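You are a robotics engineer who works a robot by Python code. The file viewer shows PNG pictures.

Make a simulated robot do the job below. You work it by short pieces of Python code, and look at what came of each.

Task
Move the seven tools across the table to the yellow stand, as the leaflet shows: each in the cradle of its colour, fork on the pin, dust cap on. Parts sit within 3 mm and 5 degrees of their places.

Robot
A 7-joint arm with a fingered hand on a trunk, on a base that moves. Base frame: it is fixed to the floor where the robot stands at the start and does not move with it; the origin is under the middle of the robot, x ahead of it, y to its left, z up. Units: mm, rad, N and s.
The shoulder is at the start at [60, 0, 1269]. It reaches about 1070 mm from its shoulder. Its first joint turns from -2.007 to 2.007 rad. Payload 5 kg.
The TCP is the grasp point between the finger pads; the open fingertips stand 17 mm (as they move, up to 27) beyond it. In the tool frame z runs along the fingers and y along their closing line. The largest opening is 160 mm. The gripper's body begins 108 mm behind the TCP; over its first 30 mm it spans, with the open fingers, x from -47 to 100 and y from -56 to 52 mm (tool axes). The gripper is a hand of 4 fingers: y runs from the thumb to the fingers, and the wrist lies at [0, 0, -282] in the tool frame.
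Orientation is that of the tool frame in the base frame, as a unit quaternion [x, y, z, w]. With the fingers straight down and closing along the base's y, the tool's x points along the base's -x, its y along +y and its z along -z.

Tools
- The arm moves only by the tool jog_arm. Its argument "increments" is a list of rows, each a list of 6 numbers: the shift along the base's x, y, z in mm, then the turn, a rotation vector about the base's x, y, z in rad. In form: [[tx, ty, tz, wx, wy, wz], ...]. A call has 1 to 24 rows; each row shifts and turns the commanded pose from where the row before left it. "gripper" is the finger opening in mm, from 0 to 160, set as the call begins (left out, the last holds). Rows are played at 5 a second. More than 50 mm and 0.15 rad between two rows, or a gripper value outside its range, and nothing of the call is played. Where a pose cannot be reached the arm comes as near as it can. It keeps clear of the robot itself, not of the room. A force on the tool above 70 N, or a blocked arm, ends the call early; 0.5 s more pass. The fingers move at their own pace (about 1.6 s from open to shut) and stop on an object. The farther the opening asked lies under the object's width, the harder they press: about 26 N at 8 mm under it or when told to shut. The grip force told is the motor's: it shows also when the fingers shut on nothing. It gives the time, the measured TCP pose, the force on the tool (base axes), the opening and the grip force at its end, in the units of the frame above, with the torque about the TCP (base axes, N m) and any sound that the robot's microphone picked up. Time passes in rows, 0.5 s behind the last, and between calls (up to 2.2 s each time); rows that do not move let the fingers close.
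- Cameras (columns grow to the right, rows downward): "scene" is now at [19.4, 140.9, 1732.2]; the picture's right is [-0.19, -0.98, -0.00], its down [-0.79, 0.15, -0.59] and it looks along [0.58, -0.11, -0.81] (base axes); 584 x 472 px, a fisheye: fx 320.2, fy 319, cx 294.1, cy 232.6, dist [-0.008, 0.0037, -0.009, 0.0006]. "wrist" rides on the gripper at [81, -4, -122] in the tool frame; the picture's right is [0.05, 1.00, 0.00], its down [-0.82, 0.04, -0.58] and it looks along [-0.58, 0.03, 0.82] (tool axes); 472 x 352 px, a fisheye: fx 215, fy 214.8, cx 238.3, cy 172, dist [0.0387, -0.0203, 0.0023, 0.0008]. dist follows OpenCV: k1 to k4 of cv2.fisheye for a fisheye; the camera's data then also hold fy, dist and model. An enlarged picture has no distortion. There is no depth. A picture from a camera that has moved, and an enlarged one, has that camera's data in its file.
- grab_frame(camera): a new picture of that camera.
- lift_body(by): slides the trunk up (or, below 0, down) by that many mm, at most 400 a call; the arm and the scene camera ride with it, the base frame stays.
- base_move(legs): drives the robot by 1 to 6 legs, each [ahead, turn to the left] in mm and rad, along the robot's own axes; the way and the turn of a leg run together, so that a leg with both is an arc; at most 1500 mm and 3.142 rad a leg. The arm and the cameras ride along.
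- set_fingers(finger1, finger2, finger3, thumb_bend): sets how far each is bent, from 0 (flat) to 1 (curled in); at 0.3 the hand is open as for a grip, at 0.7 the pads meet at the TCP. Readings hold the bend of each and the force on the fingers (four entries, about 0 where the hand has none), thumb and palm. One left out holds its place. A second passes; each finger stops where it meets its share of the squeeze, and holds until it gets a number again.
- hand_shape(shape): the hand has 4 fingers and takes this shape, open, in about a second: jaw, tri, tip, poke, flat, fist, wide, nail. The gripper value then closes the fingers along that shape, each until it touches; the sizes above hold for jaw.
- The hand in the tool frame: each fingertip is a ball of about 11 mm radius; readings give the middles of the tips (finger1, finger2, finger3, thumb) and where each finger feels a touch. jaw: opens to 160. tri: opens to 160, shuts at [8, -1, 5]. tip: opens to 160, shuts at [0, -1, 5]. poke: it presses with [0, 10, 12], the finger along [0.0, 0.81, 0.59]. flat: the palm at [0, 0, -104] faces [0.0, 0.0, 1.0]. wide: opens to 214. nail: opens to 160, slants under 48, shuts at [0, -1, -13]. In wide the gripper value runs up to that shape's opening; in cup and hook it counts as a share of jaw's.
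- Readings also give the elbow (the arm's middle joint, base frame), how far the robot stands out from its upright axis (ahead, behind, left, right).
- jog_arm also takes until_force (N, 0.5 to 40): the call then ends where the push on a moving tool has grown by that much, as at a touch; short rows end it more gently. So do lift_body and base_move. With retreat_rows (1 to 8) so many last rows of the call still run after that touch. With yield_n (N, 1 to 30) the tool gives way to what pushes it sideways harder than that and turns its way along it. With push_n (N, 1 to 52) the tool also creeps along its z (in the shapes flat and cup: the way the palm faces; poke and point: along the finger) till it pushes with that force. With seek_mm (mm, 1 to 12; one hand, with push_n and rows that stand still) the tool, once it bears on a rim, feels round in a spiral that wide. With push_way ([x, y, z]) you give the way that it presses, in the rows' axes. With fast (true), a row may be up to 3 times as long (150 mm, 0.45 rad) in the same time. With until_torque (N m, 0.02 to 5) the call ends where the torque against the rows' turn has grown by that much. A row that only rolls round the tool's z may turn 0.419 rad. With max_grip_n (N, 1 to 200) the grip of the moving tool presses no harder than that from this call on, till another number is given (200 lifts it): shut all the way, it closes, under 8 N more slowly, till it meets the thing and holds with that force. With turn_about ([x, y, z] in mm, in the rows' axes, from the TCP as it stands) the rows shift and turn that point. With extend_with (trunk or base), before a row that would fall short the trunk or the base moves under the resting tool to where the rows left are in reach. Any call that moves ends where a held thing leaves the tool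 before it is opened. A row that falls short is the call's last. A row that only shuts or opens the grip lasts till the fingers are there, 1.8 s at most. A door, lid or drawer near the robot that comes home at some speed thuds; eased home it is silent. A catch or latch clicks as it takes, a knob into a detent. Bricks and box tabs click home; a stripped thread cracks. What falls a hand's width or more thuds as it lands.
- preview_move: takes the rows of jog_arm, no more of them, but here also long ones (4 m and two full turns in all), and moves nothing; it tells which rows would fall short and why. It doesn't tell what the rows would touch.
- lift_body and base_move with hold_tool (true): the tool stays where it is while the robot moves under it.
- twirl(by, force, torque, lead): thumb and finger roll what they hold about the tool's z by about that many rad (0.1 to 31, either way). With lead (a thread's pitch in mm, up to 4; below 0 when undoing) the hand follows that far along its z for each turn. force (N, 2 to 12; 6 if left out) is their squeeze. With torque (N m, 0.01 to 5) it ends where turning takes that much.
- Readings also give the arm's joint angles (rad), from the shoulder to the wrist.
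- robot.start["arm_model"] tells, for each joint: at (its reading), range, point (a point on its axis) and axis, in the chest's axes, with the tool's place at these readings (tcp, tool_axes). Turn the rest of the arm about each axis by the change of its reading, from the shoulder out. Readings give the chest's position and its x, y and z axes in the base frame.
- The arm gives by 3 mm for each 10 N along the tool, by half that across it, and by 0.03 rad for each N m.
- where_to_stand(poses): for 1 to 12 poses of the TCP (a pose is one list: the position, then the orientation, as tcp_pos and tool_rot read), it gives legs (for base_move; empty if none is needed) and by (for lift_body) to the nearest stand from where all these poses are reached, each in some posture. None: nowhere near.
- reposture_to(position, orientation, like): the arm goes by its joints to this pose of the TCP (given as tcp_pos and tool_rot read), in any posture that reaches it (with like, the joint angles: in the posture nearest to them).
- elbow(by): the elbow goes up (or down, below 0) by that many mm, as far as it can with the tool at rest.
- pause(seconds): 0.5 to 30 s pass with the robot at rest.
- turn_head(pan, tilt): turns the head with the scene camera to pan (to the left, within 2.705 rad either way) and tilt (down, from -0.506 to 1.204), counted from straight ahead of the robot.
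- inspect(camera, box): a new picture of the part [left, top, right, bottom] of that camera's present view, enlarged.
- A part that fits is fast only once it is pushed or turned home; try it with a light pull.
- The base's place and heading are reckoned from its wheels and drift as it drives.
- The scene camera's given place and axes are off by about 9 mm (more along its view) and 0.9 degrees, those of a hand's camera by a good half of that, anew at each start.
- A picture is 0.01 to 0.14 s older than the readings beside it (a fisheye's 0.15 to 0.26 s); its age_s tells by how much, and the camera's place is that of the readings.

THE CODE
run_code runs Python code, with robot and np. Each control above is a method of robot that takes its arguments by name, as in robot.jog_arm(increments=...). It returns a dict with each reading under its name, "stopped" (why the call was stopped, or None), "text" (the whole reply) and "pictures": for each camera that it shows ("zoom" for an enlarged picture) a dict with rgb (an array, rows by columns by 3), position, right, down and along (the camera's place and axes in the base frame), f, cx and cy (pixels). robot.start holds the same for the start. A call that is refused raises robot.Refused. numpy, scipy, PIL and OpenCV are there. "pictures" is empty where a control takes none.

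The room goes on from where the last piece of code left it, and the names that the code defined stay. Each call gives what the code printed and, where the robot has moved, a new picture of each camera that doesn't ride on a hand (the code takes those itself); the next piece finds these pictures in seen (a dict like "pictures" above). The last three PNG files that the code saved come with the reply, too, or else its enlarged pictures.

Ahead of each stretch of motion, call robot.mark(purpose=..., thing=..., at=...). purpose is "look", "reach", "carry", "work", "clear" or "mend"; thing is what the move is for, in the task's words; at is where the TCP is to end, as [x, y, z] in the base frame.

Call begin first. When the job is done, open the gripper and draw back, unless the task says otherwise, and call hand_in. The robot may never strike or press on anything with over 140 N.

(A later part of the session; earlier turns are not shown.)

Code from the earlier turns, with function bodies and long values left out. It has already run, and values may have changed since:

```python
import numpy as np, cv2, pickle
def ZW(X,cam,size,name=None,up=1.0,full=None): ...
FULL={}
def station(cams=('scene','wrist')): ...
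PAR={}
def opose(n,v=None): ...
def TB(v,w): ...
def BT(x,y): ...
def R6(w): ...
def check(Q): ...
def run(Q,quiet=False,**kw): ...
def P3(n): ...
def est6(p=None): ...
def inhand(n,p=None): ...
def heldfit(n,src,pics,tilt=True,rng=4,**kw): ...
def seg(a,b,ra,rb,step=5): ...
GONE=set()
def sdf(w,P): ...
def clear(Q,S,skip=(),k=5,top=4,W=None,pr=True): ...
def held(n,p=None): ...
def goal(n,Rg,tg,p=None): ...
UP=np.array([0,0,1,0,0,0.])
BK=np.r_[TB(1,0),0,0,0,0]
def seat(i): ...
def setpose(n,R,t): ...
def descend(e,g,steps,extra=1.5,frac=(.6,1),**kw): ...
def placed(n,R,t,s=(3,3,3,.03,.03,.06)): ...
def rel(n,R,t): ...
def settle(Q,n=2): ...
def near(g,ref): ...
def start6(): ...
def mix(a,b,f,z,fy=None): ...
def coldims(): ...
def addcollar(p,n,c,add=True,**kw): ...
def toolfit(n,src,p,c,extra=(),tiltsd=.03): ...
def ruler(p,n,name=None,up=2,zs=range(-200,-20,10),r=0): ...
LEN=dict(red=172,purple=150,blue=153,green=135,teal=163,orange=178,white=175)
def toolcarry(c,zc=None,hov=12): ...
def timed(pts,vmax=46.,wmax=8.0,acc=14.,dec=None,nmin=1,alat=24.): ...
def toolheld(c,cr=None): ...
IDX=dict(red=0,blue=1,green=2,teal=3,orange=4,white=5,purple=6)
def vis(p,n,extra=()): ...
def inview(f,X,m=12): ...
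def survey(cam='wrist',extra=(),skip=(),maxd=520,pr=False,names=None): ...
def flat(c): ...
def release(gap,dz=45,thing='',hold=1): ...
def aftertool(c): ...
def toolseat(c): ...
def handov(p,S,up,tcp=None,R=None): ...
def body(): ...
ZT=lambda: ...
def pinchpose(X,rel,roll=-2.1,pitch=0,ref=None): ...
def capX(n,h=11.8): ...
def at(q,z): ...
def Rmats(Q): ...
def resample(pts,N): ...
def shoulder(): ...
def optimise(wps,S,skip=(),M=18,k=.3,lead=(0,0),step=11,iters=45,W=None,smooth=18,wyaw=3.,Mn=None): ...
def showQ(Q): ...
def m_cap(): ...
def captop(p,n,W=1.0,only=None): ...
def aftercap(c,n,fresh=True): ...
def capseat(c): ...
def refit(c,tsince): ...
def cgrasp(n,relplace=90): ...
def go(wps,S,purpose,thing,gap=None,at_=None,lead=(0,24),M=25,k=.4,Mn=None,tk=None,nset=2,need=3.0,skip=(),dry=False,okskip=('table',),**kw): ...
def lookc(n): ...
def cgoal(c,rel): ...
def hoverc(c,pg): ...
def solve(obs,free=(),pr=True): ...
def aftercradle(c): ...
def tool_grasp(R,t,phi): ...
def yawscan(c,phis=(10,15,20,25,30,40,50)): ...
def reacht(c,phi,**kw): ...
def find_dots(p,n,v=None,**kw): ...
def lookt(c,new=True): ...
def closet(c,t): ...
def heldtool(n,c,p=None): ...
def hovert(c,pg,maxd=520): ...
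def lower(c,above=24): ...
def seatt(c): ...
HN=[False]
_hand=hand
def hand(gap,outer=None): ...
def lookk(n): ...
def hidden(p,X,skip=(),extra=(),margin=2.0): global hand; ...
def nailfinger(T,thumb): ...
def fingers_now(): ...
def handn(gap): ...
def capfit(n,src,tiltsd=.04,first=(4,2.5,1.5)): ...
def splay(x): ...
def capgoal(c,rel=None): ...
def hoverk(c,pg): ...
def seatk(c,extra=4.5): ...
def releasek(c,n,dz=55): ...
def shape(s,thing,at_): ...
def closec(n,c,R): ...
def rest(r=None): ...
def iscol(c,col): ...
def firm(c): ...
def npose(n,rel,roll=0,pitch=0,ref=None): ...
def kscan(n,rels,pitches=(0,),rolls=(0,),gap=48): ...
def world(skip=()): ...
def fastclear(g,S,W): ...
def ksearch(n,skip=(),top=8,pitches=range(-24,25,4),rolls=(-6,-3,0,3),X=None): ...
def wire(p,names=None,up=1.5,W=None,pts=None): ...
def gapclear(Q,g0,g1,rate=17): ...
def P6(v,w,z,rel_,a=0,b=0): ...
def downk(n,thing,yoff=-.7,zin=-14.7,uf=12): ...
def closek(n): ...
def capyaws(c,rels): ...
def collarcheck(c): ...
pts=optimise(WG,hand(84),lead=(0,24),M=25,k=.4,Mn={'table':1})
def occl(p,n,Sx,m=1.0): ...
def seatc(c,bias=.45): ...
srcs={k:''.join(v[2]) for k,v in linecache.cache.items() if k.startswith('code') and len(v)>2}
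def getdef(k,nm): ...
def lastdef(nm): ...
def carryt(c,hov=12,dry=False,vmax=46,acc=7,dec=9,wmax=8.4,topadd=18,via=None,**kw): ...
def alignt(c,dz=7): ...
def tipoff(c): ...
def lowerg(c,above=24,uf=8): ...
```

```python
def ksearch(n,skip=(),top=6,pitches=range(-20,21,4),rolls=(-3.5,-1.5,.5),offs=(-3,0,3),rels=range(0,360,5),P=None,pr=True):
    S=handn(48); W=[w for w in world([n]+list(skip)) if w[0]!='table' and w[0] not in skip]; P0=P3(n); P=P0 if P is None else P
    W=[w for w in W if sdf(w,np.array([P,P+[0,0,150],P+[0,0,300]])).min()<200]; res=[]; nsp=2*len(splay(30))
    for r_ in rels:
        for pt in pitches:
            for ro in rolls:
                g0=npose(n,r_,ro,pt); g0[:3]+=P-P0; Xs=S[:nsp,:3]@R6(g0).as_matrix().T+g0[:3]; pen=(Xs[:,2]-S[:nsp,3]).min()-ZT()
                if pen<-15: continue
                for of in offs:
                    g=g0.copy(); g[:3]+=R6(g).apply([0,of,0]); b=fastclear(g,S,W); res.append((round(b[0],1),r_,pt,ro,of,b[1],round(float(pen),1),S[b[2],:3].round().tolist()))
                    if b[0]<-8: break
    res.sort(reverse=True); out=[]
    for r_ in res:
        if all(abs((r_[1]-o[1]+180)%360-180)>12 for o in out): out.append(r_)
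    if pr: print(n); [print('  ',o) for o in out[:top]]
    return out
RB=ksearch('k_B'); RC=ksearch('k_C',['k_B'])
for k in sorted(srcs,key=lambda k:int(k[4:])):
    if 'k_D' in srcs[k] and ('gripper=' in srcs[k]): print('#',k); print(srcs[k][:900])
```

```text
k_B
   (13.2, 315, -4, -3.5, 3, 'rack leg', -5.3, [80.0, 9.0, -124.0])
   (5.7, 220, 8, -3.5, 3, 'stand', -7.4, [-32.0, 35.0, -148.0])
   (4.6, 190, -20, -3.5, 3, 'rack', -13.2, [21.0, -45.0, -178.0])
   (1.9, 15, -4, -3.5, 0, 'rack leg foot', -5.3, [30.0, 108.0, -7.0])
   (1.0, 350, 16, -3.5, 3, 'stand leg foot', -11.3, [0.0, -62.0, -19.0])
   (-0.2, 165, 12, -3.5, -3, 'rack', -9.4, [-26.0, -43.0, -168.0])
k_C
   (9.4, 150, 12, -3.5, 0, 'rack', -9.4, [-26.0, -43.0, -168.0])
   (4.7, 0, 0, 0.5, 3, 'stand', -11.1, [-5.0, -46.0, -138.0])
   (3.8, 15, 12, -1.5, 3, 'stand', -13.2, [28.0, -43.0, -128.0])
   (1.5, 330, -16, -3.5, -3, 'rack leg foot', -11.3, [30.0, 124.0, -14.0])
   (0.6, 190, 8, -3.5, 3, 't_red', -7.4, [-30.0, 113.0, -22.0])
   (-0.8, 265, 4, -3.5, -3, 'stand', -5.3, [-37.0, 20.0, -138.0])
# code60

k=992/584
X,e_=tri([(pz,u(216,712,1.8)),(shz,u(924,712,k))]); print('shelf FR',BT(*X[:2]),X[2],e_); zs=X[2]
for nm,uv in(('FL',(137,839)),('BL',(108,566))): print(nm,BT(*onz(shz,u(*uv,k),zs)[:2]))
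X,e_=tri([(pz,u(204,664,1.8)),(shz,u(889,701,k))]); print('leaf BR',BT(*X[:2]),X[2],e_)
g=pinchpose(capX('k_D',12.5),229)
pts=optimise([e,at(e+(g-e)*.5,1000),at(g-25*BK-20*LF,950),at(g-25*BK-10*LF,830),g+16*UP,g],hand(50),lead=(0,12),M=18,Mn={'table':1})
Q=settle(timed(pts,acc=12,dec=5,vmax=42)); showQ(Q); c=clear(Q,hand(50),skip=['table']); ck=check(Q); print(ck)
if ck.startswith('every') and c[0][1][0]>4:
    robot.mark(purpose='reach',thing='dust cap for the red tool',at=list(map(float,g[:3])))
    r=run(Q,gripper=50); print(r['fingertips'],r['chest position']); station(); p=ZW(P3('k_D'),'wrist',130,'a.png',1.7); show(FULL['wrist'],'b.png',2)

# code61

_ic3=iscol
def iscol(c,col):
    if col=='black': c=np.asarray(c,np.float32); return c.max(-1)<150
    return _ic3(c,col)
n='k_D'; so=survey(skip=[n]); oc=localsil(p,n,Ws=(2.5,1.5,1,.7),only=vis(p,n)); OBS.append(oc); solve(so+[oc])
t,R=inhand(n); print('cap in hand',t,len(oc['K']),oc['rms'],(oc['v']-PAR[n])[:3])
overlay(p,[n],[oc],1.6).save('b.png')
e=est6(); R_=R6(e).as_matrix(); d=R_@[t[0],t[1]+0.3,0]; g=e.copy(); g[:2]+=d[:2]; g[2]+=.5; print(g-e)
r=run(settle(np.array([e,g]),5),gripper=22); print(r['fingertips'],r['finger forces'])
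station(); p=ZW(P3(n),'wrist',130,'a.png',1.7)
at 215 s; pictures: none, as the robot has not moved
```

```python
e=start6(); g=npose('k_B',315,-2.5,-3); g[:3]+=R6(g).apply([0,1,0]); gh=g+24*UP; m1=P6(400,-285,905,288,*g[4:])
print(g,BT(*g[:2]))
clear(np.array([gh,g]),handn(48),skip=['table','k_B']); clear(np.array([m1,m1+UP]),handn(160),skip=['table']); clear(np.array([m1,m1+UP]),_hand(110),skip=['table'])
W1=[e,P6(480,-590,990,215),P6(405,-380,965,268,*g[4:]*.7),m1]
go(W1,_hand(62),'reach','dust cap for the teal tool',at_=g,lead=(0,0),M=28,dry=True,nset=0)
pts=optimise([m1,P6(412,-283,840,300,*g[4:]),P6(432,-278,800,311,*g[4:]),gh],handn(56),lead=(0,4),M=24,k=.5,Mn={'table':1,'k_B':8}); Q2=settle(timed(pts,acc=8,dec=6,vmax=36,wmax=7),2); showQ(Q2); c=clear(Q2,handn(48),skip=['table']); HN[0]=True; m=gapclear(Q2,160,48); HN[0]=False
```

```text
[ 503.31 -149.38  760.84  330.17    0.67   -3.85] [ 447.02 -275.34]
  clear: [('rack', (10.3, np.float64(0.0), [80, 9, -124])), ('stand', (12.8, np.float64(0.2), [-32, -39, -118])), ('stand leg foot', (13.0, np.float64(1.0), [0, -62, -19])), ('rack leg', (13.0, np.float64(0.0), [80, 9, -124]))]
  clear: [('rack', (10.5, np.float64(0.0), [30, 124, -14])), ('stand', (58.2, np.float64(0.0), [-30, 111, -3])), ('rack leg', (58.7, np.float64(0.0), [30, 93, -28])), ('c_red', (80.8, np.float64(0.0), [-30, 98, -21]))]
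  clear: [('rack', (22.2, np.float64(0.0), [35, 72, -19])), ('rack leg', (39.0, np.float64(0.0), [30, 66, 6])), ('stand', (43.0, np.float64(0.0), [-30, 66, 6])), ('stand leg', (64.0, np.float64(0.0), [-30, 66, 6]))]
Traceback (most recent call last):
  File "code137", line 5, in <module>
    go(W1,_hand(62),'reach','dust cap for the teal tool',at_=g,lead=(0,0),M=28,dry=True,nset=0)
    ~~^^^^^^^^^^^^^^^^^^^^^^^^^^^^^^^^^^^^^^^^^^^^^^^^^^^^^^^^^^^^^^^^^^^^^^^^^^^^^^^^^^^^^^^^^
  File "code71", line 6, in go
    Q=timed(pts,**tk); Q=settle(Q,nset if len(Q)-1+nset<=24 or len(Q)>25 else 25-len(Q)); showQ(Q); c=clear(Q,S,skip=list(okskip)+list(skip)); ck=check(Q); print('  ',ck)
                         ~~~~~~^^^^^^^^^^^^^^^^^^^^^^^^^^^^^^^^^^^^^^^^^^^^^^^^^^^^^^^^^
  File "code40", line 5, in settle
    def settle(Q,n=2): return np.r_[Q,[Q[-1]]*n]
                              ~~~~~^^^^^^^^^^^^^
ValueError: all the input arrays must have same number of dimensions, but the array at index 0 has 2 dimension(s) and the array at index 1 has 1 dimension(s)
at 215 s; pictures: none, as the robot has not moved
```

```python
def settle(Q,n=2): return np.r_[Q,[Q[-1]]*n] if n else np.array(Q)
m1=P6(398,-288,915,280,*g[4:]); clear(np.array([m1,m1+UP]),handn(160),skip=['table'])
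W1=[e,P6(480,-590,990,215),P6(405,-380,970,264,*g[4:]*.7),m1]
go(W1,_hand(62),'reach','dust cap for the teal tool',at_=g,lead=(0,0),M=28,dry=True,nset=0)
pts=optimise([m1,P6(408,-285,845,297,*g[4:]),P6(432,-278,800,311,*g[4:]),gh],handn(56),lead=(0,4),M=24,k=.5,Mn={'table':1,'k_B':8}); Q2=settle(timed(pts,acc=8,dec=6,vmax=36,wmax=7),2); showQ(Q2); c=clear(Q2,handn(48),skip=['table']); HN[0]=True; m=gapclear(Q2,160,48); HN[0]=False; print(check(np.r_[[e],Q2]))
```

```text
clear: [('rack', (30.4, np.float64(0.0), [30, 111, -3])), ('stand', (43.4, np.float64(0.0), [-30, 111, -3])), ('c_red', (64.3, np.float64(0.0), [-30, 111, -3])), ('t_red', (73.1, np.float64(0.0), [-30, 124, -14]))]
16 rows [[558, -681, 979, 194], [556, -678, 983, 195], [550, -667, 990, 198], [540, -643, 996, 204], [525, -607, 998, 212], [510, -567, 998, 220], [494, -527, 999, 228], [479, -487, 996, 236], [464, -447, 989, 244], [450, -407, 979, 252], [437, -371, 969, 260], [426, -341, 959, 266], [417, -317, 949, 271], [409, -301, 938, 275], [403, -292, 927, 278], [399, -289, 918, 280], [398, -288, 915, 280]]
  clear: [('t_teal', (26.6, np.float64(0.0), [0, 42, 6])), ('stand', (26.9, np.float64(13.6), [-30, 42, 6])), ('k_G', (27.2, np.float64(0.0), [0, -44, 4])), ('k_E', (27.6, np.float64(6.8), [30, 42, 6]))]
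   every row is in reach
NOT RUN
13 rows [[398, -288, 915, 280], [399, -289, 912, 281], [401, -292, 902, 283], [406, -297, 886, 286], [412, -301, 863, 291], [420, -301, 839, 297], [428, -295, 822, 302], [435, -286, 810, 307], [440, -281, 800, 310], [444, -277, 792, 313], [446, -276, 787, 315], [447, -275, 785, 315], [447, -275, 785, 315], [447, -275, 785, 315]]
  clear: [('rack', (10.3, np.float64(10.8), [80, 9, -124])), ('stand', (12.2, np.float64(9.4), [-32, -39, -118])), ('rack leg', (13.0, np.float64(11.0), [80, 9, -124])), ('stand leg', (13.1, np.float64(11.0), [0, -78, -49]))]
  while the fingers move: (7, 48, 'rack', 12.6)
every row is in reach
at 215 s; pictures: scene
```

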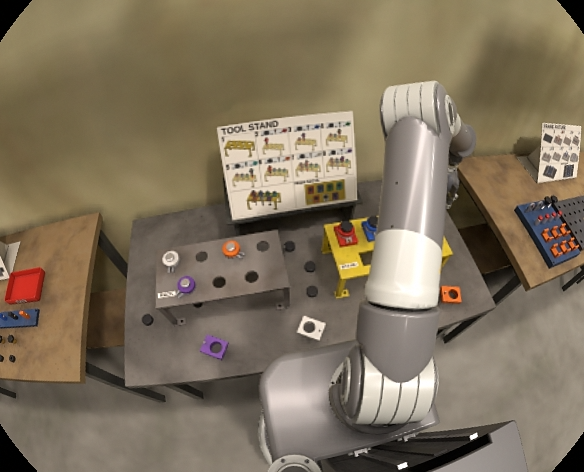

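```python
r=go(W1,_hand(62),'reach','dust cap for the teal tool',at_=g,lead=(0,0),M=28,nset=0)
if r:
    shape('nail','dust cap for the teal tool',g); so=survey(maxd=450); solve(so)
    a=wire(ZW(np.r_[TB(420,-200),880],'wrist',200),['rack','stand'],1.3); b=wire(FULL['wrist'],['rack','stand'],2); a.save('a.png'); b.save('b.png')
```

```text
16 rows [[558, -681, 979, 194], [556, -678, 983, 195], [550, -667, 990, 198], [540, -643, 996, 204], [525, -607, 998, 212], [510, -567, 998, 220], [494, -527, 999, 228], [479, -487, 996, 236], [464, -447, 989, 244], [450, -407, 979, 252], [437, -371, 969, 260], [426, -341, 959, 266], [417, -317, 949, 271], [409, -301, 938, 275], [403, -292, 927, 278], [399, -289, 918, 280], [398, -288, 915, 280]]
  clear: [('t_teal', (26.6, np.float64(0.0), [0, 42, 6])), ('stand', (26.9, np.float64(13.6), [-30, 42, 6])), ('k_G', (27.2, np.float64(0.0), [0, -44, 4])), ('k_E', (27.6, np.float64(6.8), [30, 42, 6]))]
   every row is in reach
t 218.0 tcp [458.2, -176.3, 914.8] yaw -64.95 tilt [4.   0.31] F [0.2, 0.5, 0.5] T [-0.02, 0.02, 0.01] gap 62.7 grip 0.0 | stopped: None
   extra {"joints allow a turn about the tool's z of": [4.712, -4.014]}
   rows 16 err [-1.08 -1.92 -0.2  -0.1  -0.37 -0.15]
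t 218.9 tcp [458.3, -176.4, 915.3] yaw -64.95 tilt [4.06 0.4 ] F [0.2, -0.2, -0.2] T [-0.01, 0.0, 0.01] gap 160.0 grip 0.1 | stopped: None
st_wrist_218.9 [ 0.03  0.17 -0.73 -0.03  0.01  0.05] +- [0.11 0.09 0.07 0.02 0.02 0.01]
    [('c_white', 182, 0.1), ('k_B', 78, 0.1), ('k_C', 73, 0.1), ('k_F', 71, 0.08), ('stand', 94, 0.12)]
at 219 s; pictures: scene, a.png, b.png
```

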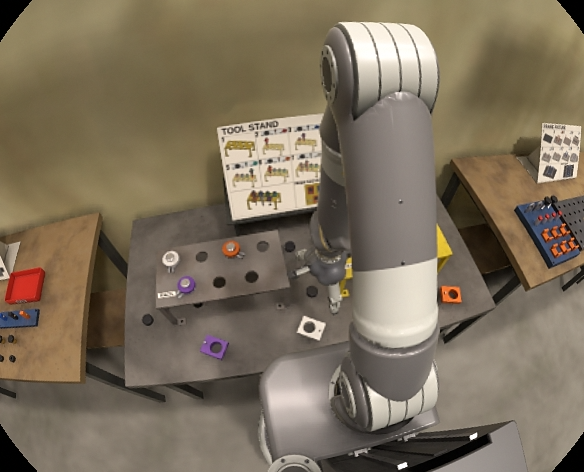

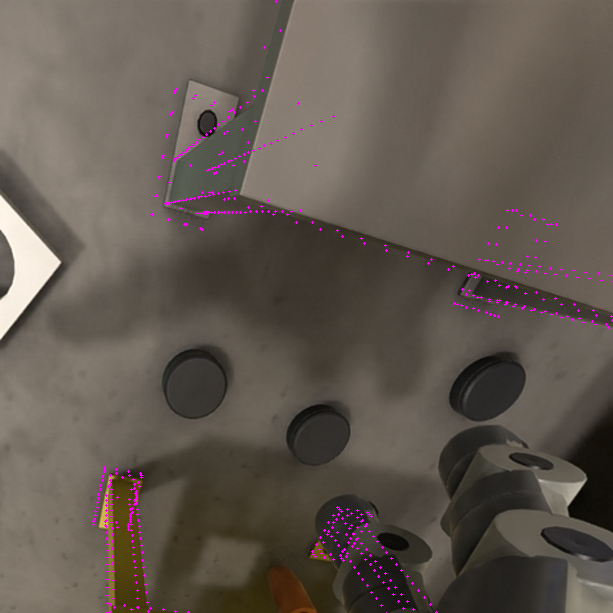

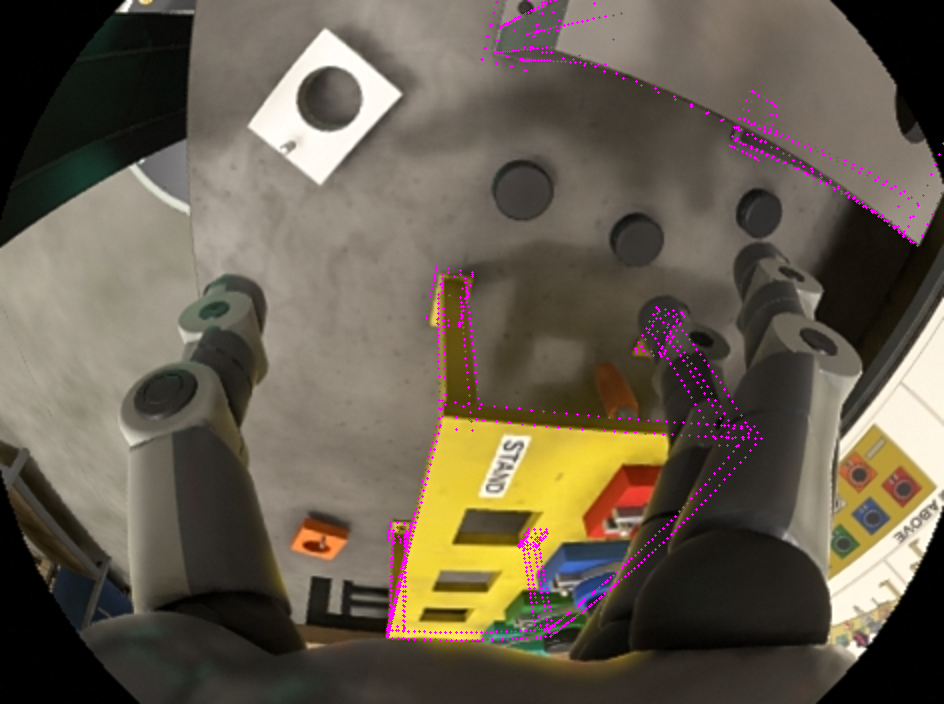

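```python
Q2[0]=start6(); robot.mark(purpose='reach',thing='dust cap for the teal tool',at=[float(x) for x in g[:3]])
r=run(Q2,gripper=48); station(); t=lookk('k_B'); wire(FULL['wrist'],['rack','stand'],2).save('a.png')
```

```text
t 221.7 tcp [502.3, -150.1, 784.3] yaw -29.51 tilt [3.73 0.67] F [1.3, -0.4, 0.5] T [0.0, 0.01, 0.03] gap 48.5 grip 0.0 | stopped: None
   extra {'mean force': [-0.14, 0.36, -0.08], "joints allow a turn about the tool's z of": [5.236, -4.538]}
   rows 13 err [-1.01 -0.72 -0.54  0.26  0.    0.11]
st_wrist_221.7 [ 1.03  0.87 -0.36  0.02 -0.04 -0.06] +- [0.12 0.15 0.12 0.07 0.04 0.02]
    [('c_white', 91, 0.09), ('k_C', 51, 0.14), ('k_B', 68, 0.14)]
cap in hand [ 0.24 -3.49  9.  ] 68
at 222 s; pictures: scene, a.png
```

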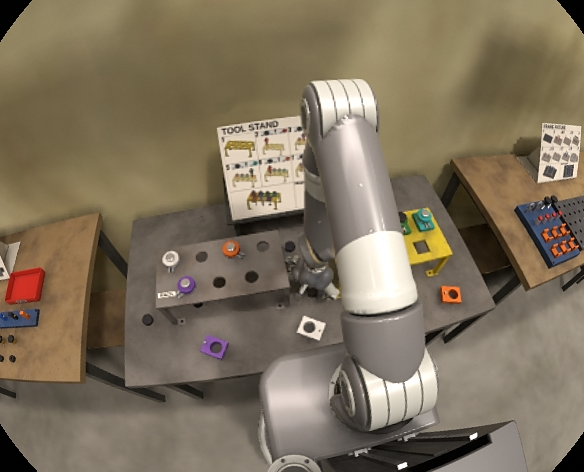

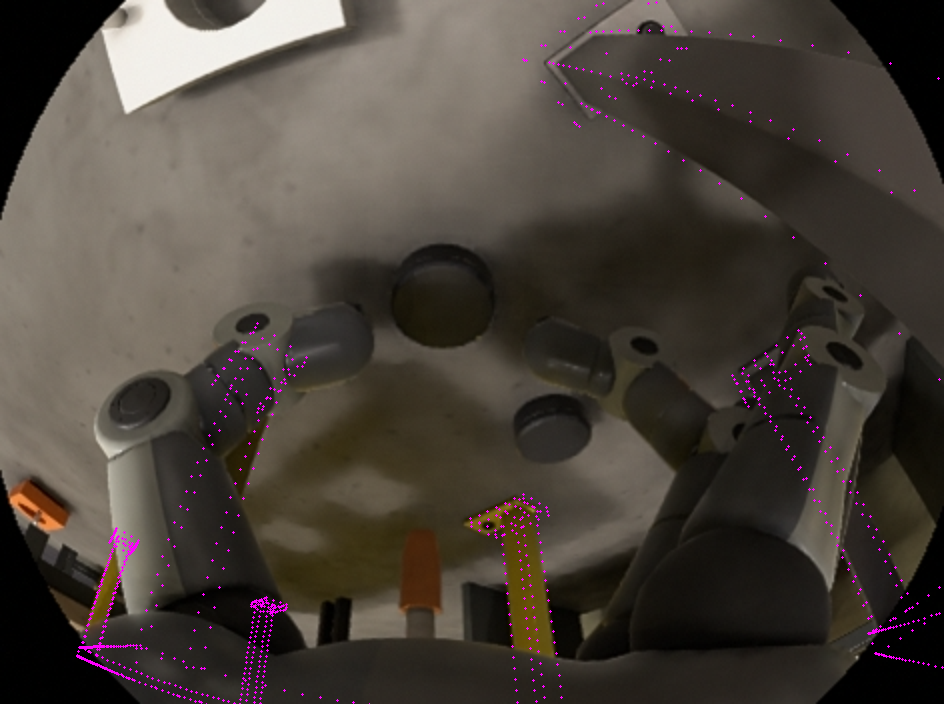

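```python
r=downk('k_B','dust cap for the teal tool',yoff=-1.2)
if not r['stopped']:
    closek('k_B'); capyaws('teal',range(200,340,10))
```

```text
clear: [('rack', (10.2, np.float64(0.0), [80, 9, -124])), ('stand', (12.4, np.float64(2.0), [-32, -39, -118])), ('stand leg foot', (12.5, np.float64(5.0), [0, -62, -19])), ('stand leg', (12.8, np.float64(2.0), [0, -78, -49]))]
t 223.1 tcp [504.7, -151.3, 762.9] yaw -29.51 tilt [3.73 0.67] F [0.1, -0.3, 0.4] T [-0.01, -0.01, 0.02] gap 48.5 grip 0.0 | stopped: None
   extra {"joints allow a turn about the tool's z of": [5.236, -4.538]}
   rows 6 err [ 1.66 -1.49  2.08 -0.01 -0.01  0.16]
[[29.1, 124.8, -15.2], [-0.1, 33.9, -12.2], [-29.7, 124.0, -14.7], [-0.5, -37.6, -14.4]] [0.0, 0.1, 0.0, 0.0, 0.1, 0.0]
t 225.0 tcp [504.5, -151.7, 763.7] yaw -29.61 tilt [3.96 1.08] F [0.3, 1.3, 3.2] T [0.38, -0.11, -0.02] gap 33.1 grip 6.3 | stopped: None
   extra {'mean force': [-0.02, 0.09, 0.51], 'touch': [[31.1, 106.9, 7.0], [-1.7, 17.9, -11.0], [-30.2, 102.6, 10.1], [1.5, -19.6, -13.2]], "joints allow a turn about the tool's z of": [5.236, -4.538]}
[[29.1, 106.0, -1.2], [0.0, 25.5, -12.3], [-30.1, 103.9, 0.2], [0.9, -29.6, -13.9]] [2.5, 4.8, 1.2, 0.0, 4.8, 0.1]
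st_wrist_225.0 [ 0.   -0.34 -1.16 -0.07  0.04 -0.01] +- [0.15 0.13 0.14 0.08 0.05 0.03]
    [('c_white', 65, 0.15), ('k_C', 42, 0.19)]
h [ 501.35 -151.18  775.45   -0.05   -2.19    0.  ] +- [0.15 0.09 0.23 0.29 0.25 0.  ]
   n [47, 30] rms [0.14, 0.23] in hand [  0.3   -1.45 -13.46] tilt in hand [-1.02  1.89]
200:k_G 8 | 210:t_green 16 | 220:t_green 25 | 230:c_green 30 | 240:stand 34 | 250:stand 34 | 260:stand 34 | 270:stand 34 | 280:stand 34 | 290:stand 34 | 300:stand 34 | 310:k_G 26 | 320:k_G 11 | 330:k_G -3
at 225 s; pictures: scene, b.png
```

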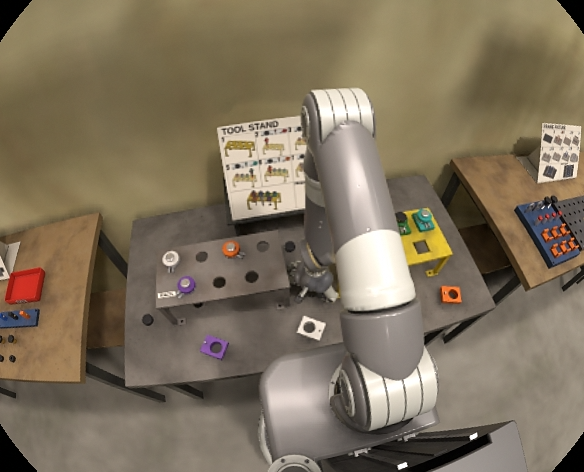

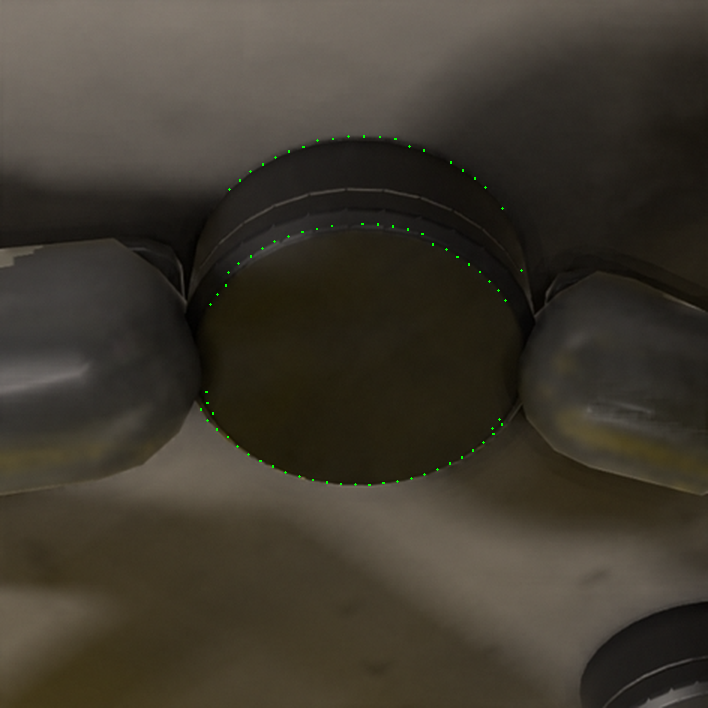

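```python
PAR['h'][3:5]=0
e=start6(); gk=capgoal('teal',275); gh=gk+14*UP; S=np.vstack([handn(38),held('h')]); pg=FULL['wrist']
WG=[e,e+16*UP,P6(435,-286,810,307,*e[4:]),P6(415,-301,850,294,*e[4:]),P6(400,-320,930,281,*e[4:]),P6(430,-480,985,277,*gk[4:]),P6(520,-650,980,275,*gk[4:]),gh+16*UP,gh]
r=go(WG,S,'carry','dust cap for the teal tool',at_=gk,lead=(12,16),M=24,k=.5,tk=dict(acc=7,dec=8,vmax=47,wmax=7),dry=True)
```

```text
24 rows [[447, -276, 763, 315], [449, -276, 766, 315], [446, -277, 776, 315], [439, -278, 791, 313], [429, -287, 808, 310], [420, -298, 825, 305], [413, -305, 845, 300], [411, -305, 867, 293], [408, -304, 894, 288], [403, -317, 920, 283], [397, -345, 942, 281], [394, -381, 963, 279], [405, -422, 974, 278], [423, -464, 979, 277], [444, -504, 981, 277], [468, -544, 982, 276], [492, -582, 984, 276], [514, -618, 985, 276], [532, -646, 984, 275], [546, -668, 978, 275], [555, -680, 967, 275], [558, -683, 956, 275], [558, -683, 952, 275], [558, -683, 952, 275], [558, -683, 952, 275]]
  clear: [('t_teal', (4.5, np.float64(22.0), [-10, 4, -6])), ('stand', (9.7, np.float64(2.8), [-32, -39, -118])), ('stand leg', (10.8, np.float64(1.0), [0, -78, -53])), ('rack', (12.3, np.float64(1.0), [80, 9, -142]))]
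   every row is in reach
NOT RUN
at 225 s; pictures: scene
```

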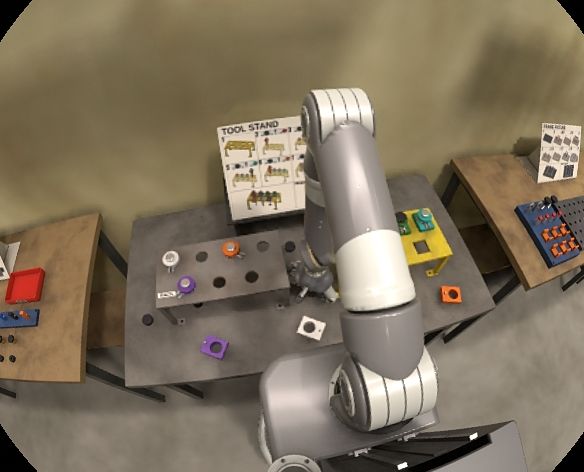

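```python
_splay=splay
def splay(x): return np.vstack([_splay(x),seg((x,86,-22),(x,94,5.5),11,11)])
S=np.vstack([handn(38),held('h')])
r=go(WG,S,'carry','dust cap for the teal tool',at_=gk,lead=(12,16),M=22,k=.5,tk=dict(acc=7.5,dec=8,vmax=48,wmax=7.2))
if r: print(r['finger forces']); hoverk('teal',pg); collarcheck('teal')
```

```text
23 rows [[447, -276, 763, 315], [449, -277, 766, 315], [445, -276, 777, 315], [436, -277, 793, 313], [427, -289, 813, 310], [418, -301, 834, 305], [412, -306, 858, 298], [408, -307, 882, 293], [403, -313, 913, 289], [399, -340, 936, 285], [395, -375, 957, 282], [403, -410, 970, 280], [422, -449, 978, 278], [441, -492, 986, 277], [462, -535, 989, 276], [483, -578, 985, 276], [504, -616, 981, 276], [525, -645, 980, 276], [543, -667, 977, 275], [554, -679, 967, 275], [558, -683, 956, 275], [558, -683, 952, 275], [558, -683, 952, 275], [558, -683, 952, 275]]
  clear: [('t_teal', (4.5, np.float64(21.0), [-10, 4, -6])), ('stand', (10.3, np.float64(1.0), [-32, -39, -128])), ('stand leg', (10.5, np.float64(1.0), [0, -78, -53])), ('rack', (12.2, np.float64(1.0), [80, 9, -142]))]
   every row is in reach
t 229.8 tcp [716.1, -516.1, 949.8] yaw -69.64 tilt [ 3.46 -1.85] F [0.5, 0.0, -0.3] T [0.04, -0.02, 0.0] gap 33.1 grip 5.8 | stopped: None
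   extra {'mean force': [0.26, -0.03, 0.2], 'touch': [None, [-0.8, 17.6, -10.8], None, [1.0, -19.5, -13.5]], "joints allow a turn about the tool's z of": [5.061, -2.443]}
   rows 23 err [-0.8  -1.92 -2.64  0.2  -0.09  0.31]
[0.0, 4.5, 0.0, 0.0, 4.6, 0.0]
st_wrist_229.8 [ 1.18  0.34  0.83 -0.06 -0.03 -0.14] +- [0.08 0.1  0.09 0.03 0.03 0.02]
    [('c_teal', 36, 0.29), ('c_orange', 79, 0.08), ('stand', 106, 0.13)]
h [ 714.97 -514.83  962.81   -0.6     0.01    0.  ] +- [0.07 0.17 0.22 0.25 0.26 0.  ]
   n [48, 55] rms [0.1, 0.11] in hand [  0.13  -1.16 -13.62] tilt in hand [-2.4   2.75]
goal-est [ -0.42   0.99 -11.03  -0.02   0.6   -0.01] adj [1.18 0.34 0.83]
collar says [-0.49 -0.07] 18
at 230 s; pictures: scene, b.png, a.png
```

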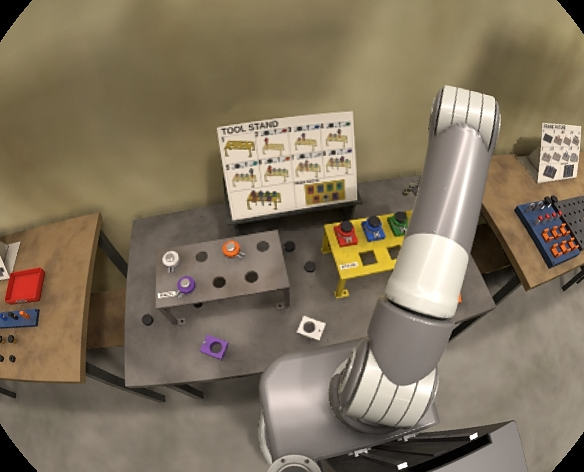

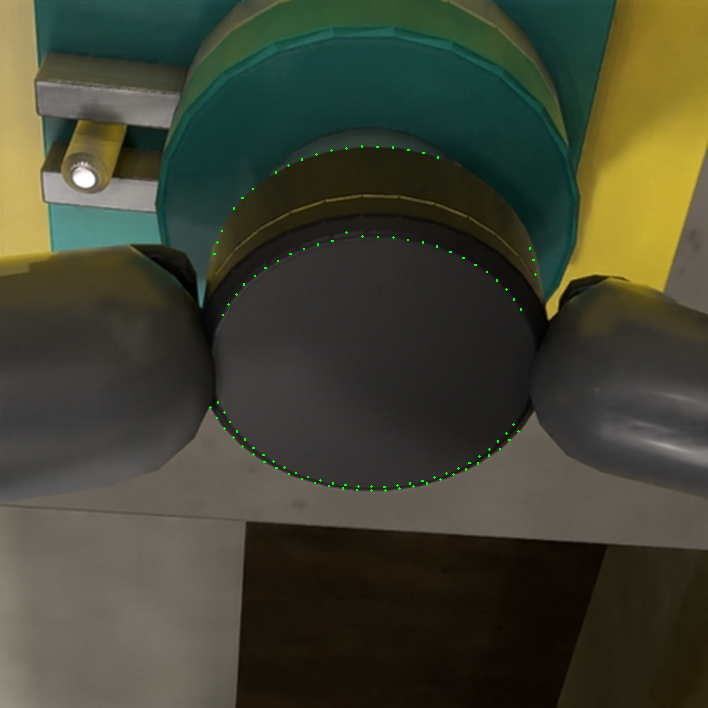

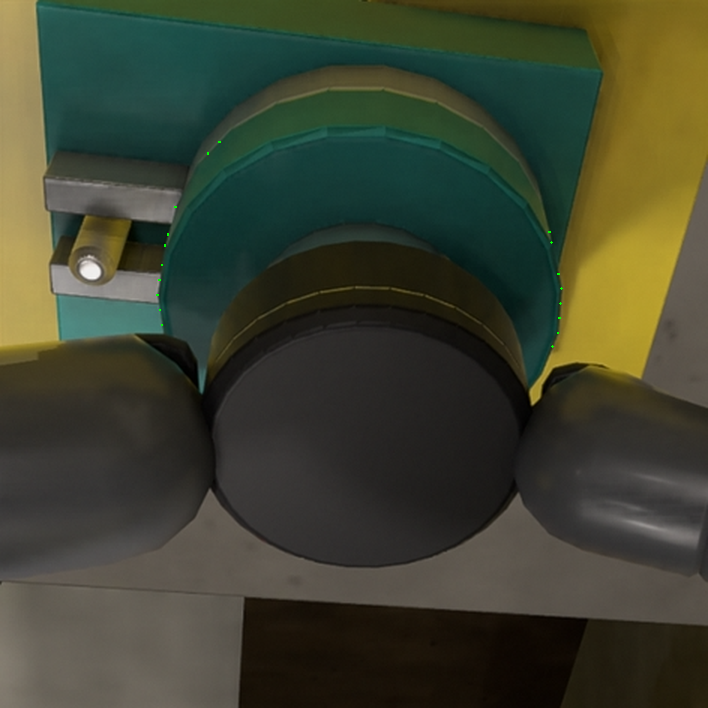

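```python
PAR['t_teal'][:2]+=[-.4,-.05]
r=seatk('teal'); print(r.get('heard'))
if r.get('heard') and 'snap' in r['heard']: releasek('teal','k_B')
```

```text
t 232.4 tcp [716.4, -515.2, 937.7] yaw -69.64 tilt [ 3.6  -1.25] F [0.0, 0.2, 5.1] T [0.02, -0.01, 0.0] gap 31.1 grip 14.2 | stopped: None
   extra {'touch': [None, [-1.0, 18.0, -11.7], None, [0.8, -19.2, -14.0]], "joints allow a turn about the tool's z of": [5.061, -2.443], 'heard': 'snap'}
   rows 12 err [ 0.3  -1.13  3.96  0.14  0.06 -0.19]
[[30.2, 94.9, 6.1], [-0.3, 24.6, -12.0], [-30.1, 95.0, 5.1], [-0.2, -28.8, -14.3]] [0.1, 14.7, 0.1, 0.0, 13.3, 0.0] target z 938.2
snap
t 234.4 tcp [715.3, -513.5, 992.5] yaw -69.64 tilt [ 3.37 -1.37] F [-0.3, 0.3, 0.2] T [0.03, 0.03, -0.02] gap 47.3 grip 0.0 | stopped: None
   extra {'mean force': [-0.15, 0.01, 0.08], "joints allow a turn about the tool's z of": [5.236, -2.269]}
   rows 9 err [-1.1   1.7  -3.2   0.   -0.12  0.22]
st_wrist_234.4 [ 0.78  2.04  0.43 -0.02 -0.01 -0.07] +- [0.07 0.08 0.07 0.02 0.02 0.01]
    [('c_teal', 46, 0.2), ('c_orange', 128, 0.06), ('k_G', 51, 0.08), ('stand', 90, 0.13), ('stand', 35, 0.18), ('stand', 18, 0.14), ('t_teal', 26, 0.22), ('t_teal', 25, 0.11)]
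k_B [ 714.05 -513.81  951.81   -0.1    -0.49    0.  ] +- [0.06 0.13 0.27 0.33 0.38 0.  ]
   cap less boss [-0.26  0.3   5.03] [76, 72]
at 234 s; pictures: scene, b.png
```

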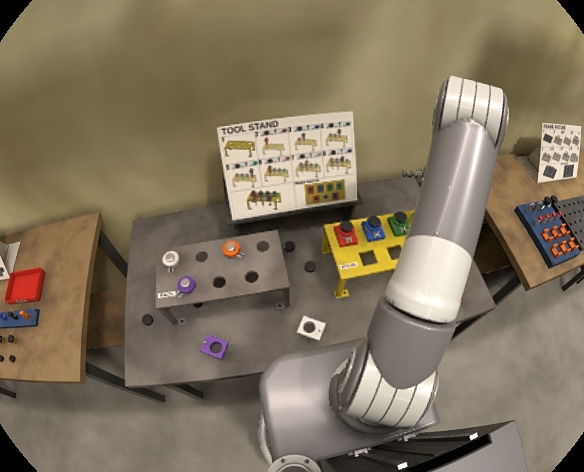

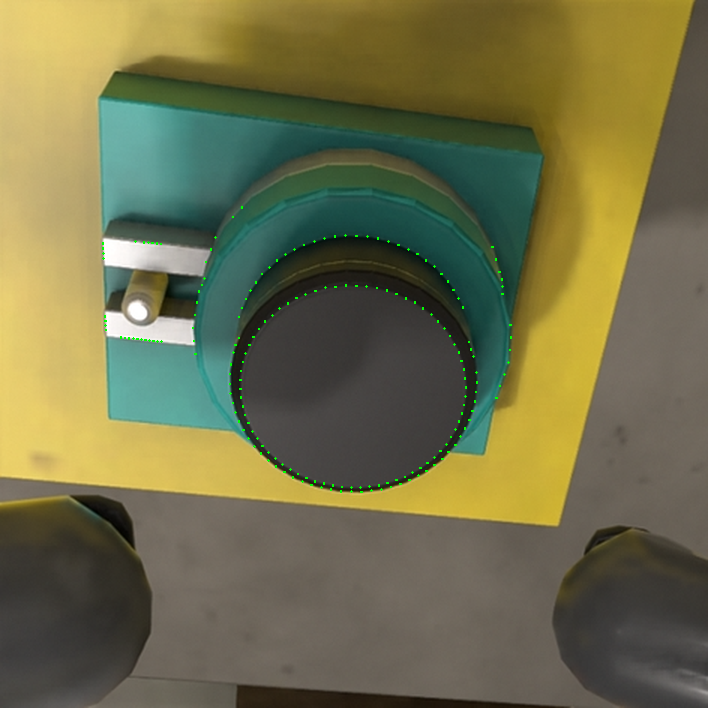

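```python
print(lastdef('cradle_grasp')); print(lastdef('heldfit')); print(lastdef('goal'))
for c_ in('orange','white','purple'): print(c_,np.round(BT(*seat(IDX[c_])[1][:2]),1))
g=cgrasp('c_orange',360); print(g[3]-15.1,BT(*g[:2]),clear(np.array([g+40*UP,g]),_hand(72),skip=['table','c_orange'],pr=False)[:2])
R,t=seat(4); gp=np.r_[t+R@[7,0,1.6],375.1,0,0]; print(clear(np.array([gp+40*UP,gp]),_hand(68),skip=['stand'],pr=False)[:3])
```

```text
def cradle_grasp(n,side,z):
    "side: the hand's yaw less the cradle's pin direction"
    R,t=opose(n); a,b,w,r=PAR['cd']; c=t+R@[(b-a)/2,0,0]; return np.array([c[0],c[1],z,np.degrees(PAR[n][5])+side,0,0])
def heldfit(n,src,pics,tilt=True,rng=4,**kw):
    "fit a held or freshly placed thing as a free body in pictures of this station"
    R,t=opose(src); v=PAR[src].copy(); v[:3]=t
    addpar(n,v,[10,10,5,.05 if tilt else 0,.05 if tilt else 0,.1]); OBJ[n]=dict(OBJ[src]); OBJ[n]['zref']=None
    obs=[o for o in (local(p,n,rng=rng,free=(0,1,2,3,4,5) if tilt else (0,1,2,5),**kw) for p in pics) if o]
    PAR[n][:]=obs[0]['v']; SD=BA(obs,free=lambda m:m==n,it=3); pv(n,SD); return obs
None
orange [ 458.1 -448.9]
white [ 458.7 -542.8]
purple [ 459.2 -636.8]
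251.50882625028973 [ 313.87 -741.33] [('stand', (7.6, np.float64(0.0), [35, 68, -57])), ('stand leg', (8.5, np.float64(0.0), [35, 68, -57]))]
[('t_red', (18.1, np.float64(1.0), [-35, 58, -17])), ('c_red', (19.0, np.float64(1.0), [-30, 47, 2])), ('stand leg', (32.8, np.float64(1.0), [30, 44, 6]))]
at 234 s; pictures: none, as the robot has not moved
```

```python
e=start6(); g=near(cgrasp('c_orange',360),e[3])
WG=[e,P6(430,-715,980,266),P6(305,-741,930,254),at(g,860)-22*BK,g+24*UP,g]
HN[0]=False; pts=optimise(WG,hand(70),lead=(0,22),M=25,k=.4,Mn={'table':1}); Q=settle(timed(pts,acc=12,dec=6,vmax=46,wmax=8.4),2); showQ(Q); c=clear(Q,hand(70),skip=['table']); m=gapclear(Q,160,70); ck=check(Q); print(ck); HN[0]=True
if m>8 and c[0][1][0]>3 and ck.startswith('every'):
    shape('jaw','orange cradle',g); Q[0]=start6(); r=run(Q,gripper=70); c,R=lookc('c_orange')
```

```text
17 rows [[556, -684, 992, 275], [551, -685, 993, 275], [534, -688, 994, 274], [507, -693, 995, 272], [469, -701, 990, 270], [427, -710, 978, 268], [386, -718, 963, 265], [347, -727, 944, 262], [318, -735, 915, 259], [303, -741, 883, 256], [295, -745, 853, 254], [297, -746, 828, 252], [307, -744, 811, 252], [314, -741, 799, 252], [315, -741, 791, 251], [314, -741, 788, 252], [314, -741, 788, 252], [314, -741, 788, 252]]
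  clear: [('c_orange', (5.5, np.float64(15.0), [30, 46, 6])), ('stand leg', (8.4, np.float64(14.0), [35, 67, -57])), ('stand', (22.3, np.float64(7.4), [30, 46, 6])), ('k_B', (23.8, np.float64(3.4), [30, 46, 6]))]
  while the fingers move: (3, 109, 'k_B', 21.0)
every row is in reach
t 235.3 tcp [715.3, -513.4, 992.4] yaw -69.64 tilt [ 3.37 -1.37] F [-0.1, 0.3, 0.4] T [0.0, 0.01, 0.0] gap 159.0 grip 0.1 | stopped: None
t 238.9 tcp [496.2, -634.6, 788.1] yaw -93.32 tilt [0.09 0.24] F [0.5, 0.4, -0.4] T [0.0, 0.03, 0.01] gap 69.5 grip 0.1 | stopped: None
   extra {'mean force': [0.2, 0.25, -0.03], "joints allow a turn about the tool's z of": [5.061, -2.793]}
   rows 17 err [ 0.05 -0.63 -0.31  0.07  0.24 -0.09]
st_wrist_238.9 [ 0.73  1.14  0.22 -0.04  0.   -0.03] +- [0.2  0.13 0.16 0.06 0.08 0.06]
    [('c_orange', 147, 0.07)]
block centre in hand [-1.82 -1.36  2.39] yaw off 90.00
at 239 s; pictures: scene, a.png
```

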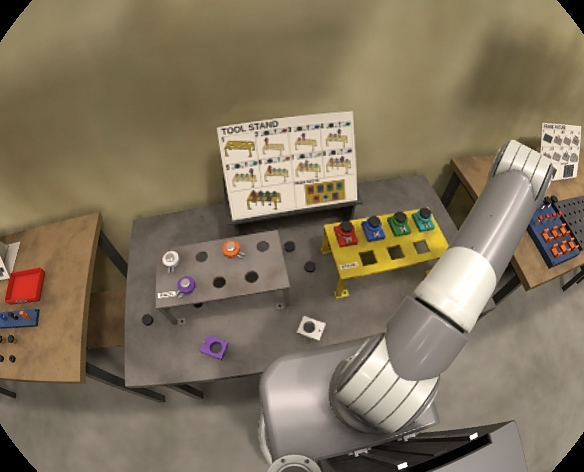

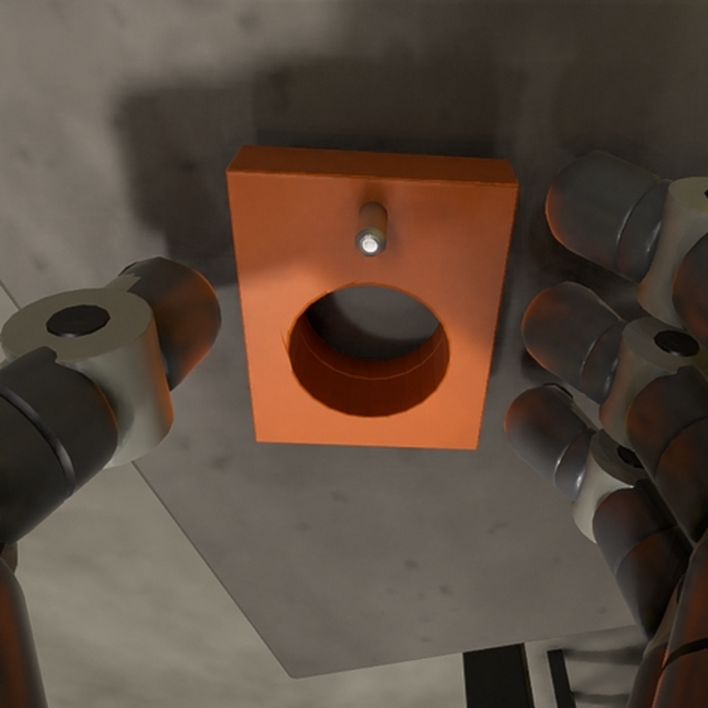

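```python
def closec(n,c,R,gap=61):
    e=est6(); g=e.copy(); d=R6(e).apply([c[0],c[1]+1.0,0]); g[:2]+=d[:2]; g[2]+=1.6-c[2]
    robot.mark(purpose='reach',thing=n[2:]+' cradle',at=[float(x) for x in g[:3]])
    r=run(settle(np.array([e,g]),3),gripper=gap); print(r['finger forces'])
    station(); ob=heldfit('h',n,[ZW(P3(n),'wrist',170)]); t,R=inhand('h'); print('   block centre in hand',t+R@[7,0,0],len(ob[0]['K'])); GONE.add(n)
closec('c_orange',c,R,47)
e=start6(); g=cgoal('orange',360); g[4:]=0; gh=g+16*UP; S=np.vstack([hand(54),held('h')]); pg=FULL['wrist']; print(e,g)
WC=[e,e+15*UP,P6(296,-735,850,256),P6(310,-650,945,290),P6(400,-510,970,340),gh+25*UP,gh]
r=go(WC,S,'carry','orange cradle',lead=(12,13),at_=g,dry=True,nset=3)
```

```text
t 240.2 tcp [496.5, -636.6, 787.4] yaw -93.32 tilt [0.09 0.24] F [-0.2, -0.8, -0.1] T [0.0, 0.0, 0.03] gap 53.7 grip 23.1 | stopped: None
   extra {'mean force': [0.18, -0.15, 0.39], 'touch': [[30.6, 30.4, 5.7], [0.1, 30.1, 6.1], [-30.7, 30.5, 6.0], [0.0, -27.1, 3.0]], "joints allow a turn about the tool's z of": [5.061, -2.793]}
   rows 4 err [-0.65 -2.52 -1.01  0.06  0.17 -0.15]
[7.4, 7.5, 7.4, 0.2, 22.6, 0.0]
h [ 495.78 -641.94  785.79    0.21   -0.11   86.9 ] +- [0.04 0.08 0.12 0.13 0.24 0.09]
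   block centre in hand [0.09 0.01 1.36] 137
[ 496.25 -635.51  787.24  266.75    0.13   -0.03] [ 552.55 -315.87  919.09  375.32    0.      0.  ]
22 rows [[314, -743, 787, 252], [314, -743, 794, 252], [306, -739, 812, 253], [300, -724, 836, 259], [301, -702, 858, 267], [306, -680, 878, 276], [313, -657, 896, 284], [320, -635, 914, 292], [330, -612, 929, 300], [343, -590, 941, 309], [358, -567, 949, 317], [375, -545, 956, 325], [393, -522, 960, 333], [409, -501, 964, 341], [423, -484, 966, 348], [435, -469, 965, 353], [444, -458, 960, 357], [450, -451, 948, 360], [451, -449, 938, 360], [451, -449, 935, 360], [451, -449, 935, 360], [451, -449, 935, 360], [451, -449, 935, 360]]
  clear: [('stand', (7.9, np.float64(19.0), [-28, -21, 22])), ('stand leg', (13.4, np.float64(1.0), [35, 63, -56])), ('t_red', (20.0, np.float64(19.0), [-30, 38, 6])), ('c_red', (21.2, np.float64(19.0), [-30, 38, 6]))]
   every row is in reach
NOT RUN
at 240 s; pictures: scene, 906_zoom.png
```

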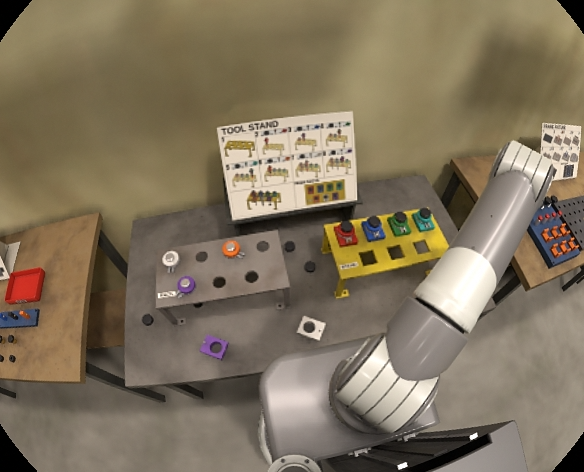

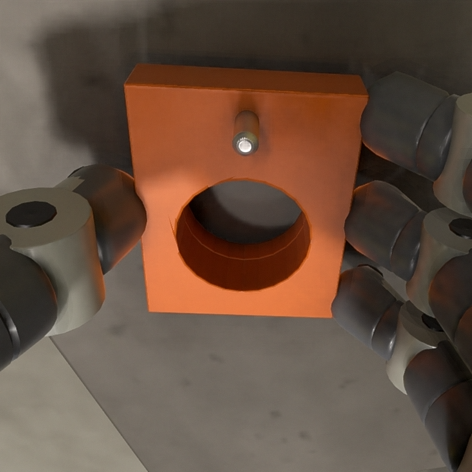

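```python
r=go(WC,S,'carry','orange cradle',lead=(12,13),at_=g,nset=3)
if r: hoverc('orange',pg)
```

```text
22 rows [[314, -743, 787, 252], [314, -743, 794, 252], [306, -739, 812, 253], [300, -724, 836, 259], [301, -702, 858, 267], [306, -680, 878, 276], [313, -657, 896, 284], [320, -635, 914, 292], [330, -612, 929, 300], [343, -590, 941, 309], [358, -567, 949, 317], [375, -545, 956, 325], [393, -522, 960, 333], [409, -501, 964, 341], [423, -484, 966, 348], [435, -469, 965, 353], [444, -458, 960, 357], [450, -451, 948, 360], [451, -449, 938, 360], [451, -449, 935, 360], [451, -449, 935, 360], [451, -449, 935, 360], [451, -449, 935, 360]]
  clear: [('stand', (7.9, np.float64(19.0), [-28, -21, 22])), ('stand leg', (13.4, np.float64(1.0), [35, 63, -56])), ('t_red', (20.0, np.float64(19.0), [-30, 38, 6])), ('c_red', (21.2, np.float64(19.0), [-30, 38, 6]))]
   every row is in reach
t 244.7 tcp [553.0, -316.0, 936.1] yaw 14.95 tilt [0.1  0.13] F [0.3, 0.0, -1.4] T [-0.01, 0.03, -0.01] gap 52.6 grip 18.6 | stopped: None
   extra {'mean force': [-0.11, 0.13, -0.74], 'touch': [[30.6, 29.4, 6.6], [-0.2, 30.3, 6.2], [-30.1, 30.2, 4.9], [1.0, -28.4, 4.2]], "joints allow a turn about the tool's z of": [6.283, -1.571]}
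   rows 22 err [ 0.45 -0.13  1.01 -0.37  0.13 -0.1 ]
st_wrist_244.7 [ 1.23  0.65  0.62 -0.    0.02 -0.01] +- [0.06 0.07 0.03 0.02 0.02 0.01]
    [('c_blue', 63, 0.27), ('c_white', 185, 0.17), ('k_B', 27, 0.08), ('k_D', 64, 0.24), ('k_E', 60, 0.21), ('stand', 163, 0.39), ('stand', 30, 0.12), ('stand', 17, 0.13)]
h [ 558.31 -312.35  935.36   -0.41   -0.81  194.99] +- [0.08 0.04 0.12 0.23 0.13 0.09]
   block centre in hand [0.45 0.28 1.14] 152
goal-est [  0.93  -1.72 -17.56   0.46   0.4    0.82]
at 245 s; pictures: scene, a.png
```

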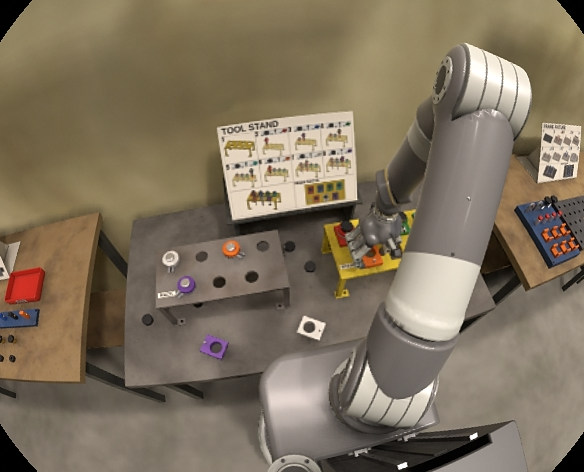

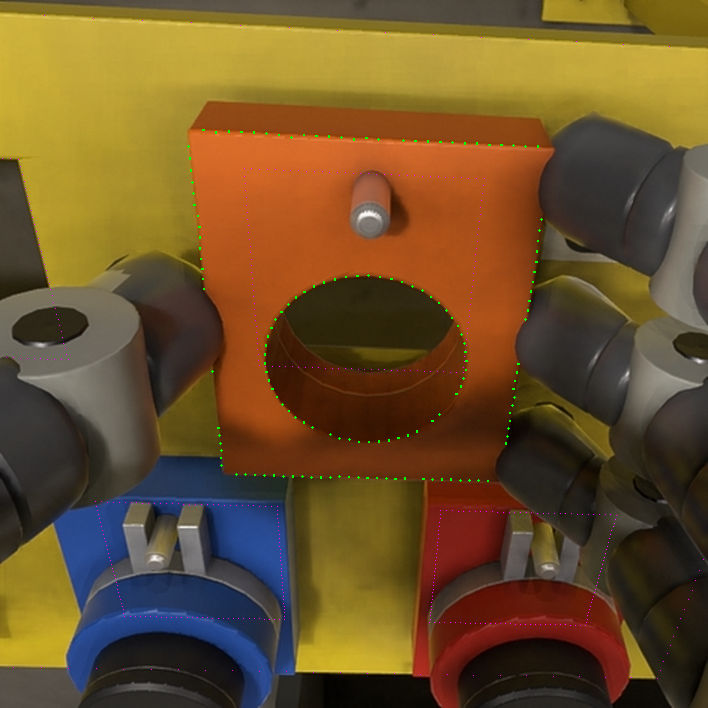

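```python
r,g=seatc('orange')
station(); ZW(est6()[:3],'wrist',170,'a.png',1.4); d=est6()-g; print(d)
if abs(d[2])<2.2 and r['force'][2]<5:
    release(70,55,'orange cradle'); aftercradle('orange'); yawscan('orange',(-40,-30,-20,-10,10,20,30,40))
```

```text
t 246.3 tcp [554.7, -319.0, 926.2] yaw 15.51 tilt [-0.47  0.05] F [0.4, -1.2, 1.9] T [-0.09, -0.03, -0.02] gap 53.5 grip 19.0 | stopped: stopped in row 6: the force on the tool changed by as much as was asked; the commanded pose now lies on the row's line, as far along as the tool got
   extra {'touch': [[30.1, 30.1, 6.9], [0.1, 30.5, 6.2], [-28.6, 30.1, 5.9], [-0.1, -27.6, 4.2]], "joints allow a turn about the tool's z of": [6.283, -1.571], 'stopped in row 6': "the force on the tool changed by as much as was asked; the commanded pose now lies on the row's line, as far along as the tool got"}
   rows 8 err [ 1.29 -3.07  8.84  0.15 -0.26  0.1 ]
[6.7, 6.8, 6.7, 0.0, 20.3, 0.0] target z 918.9 est z 936.4
[ 0.07 -2.05  8.34  0.19 -0.43  0.18]
at 246 s; pictures: scene, a.png
```

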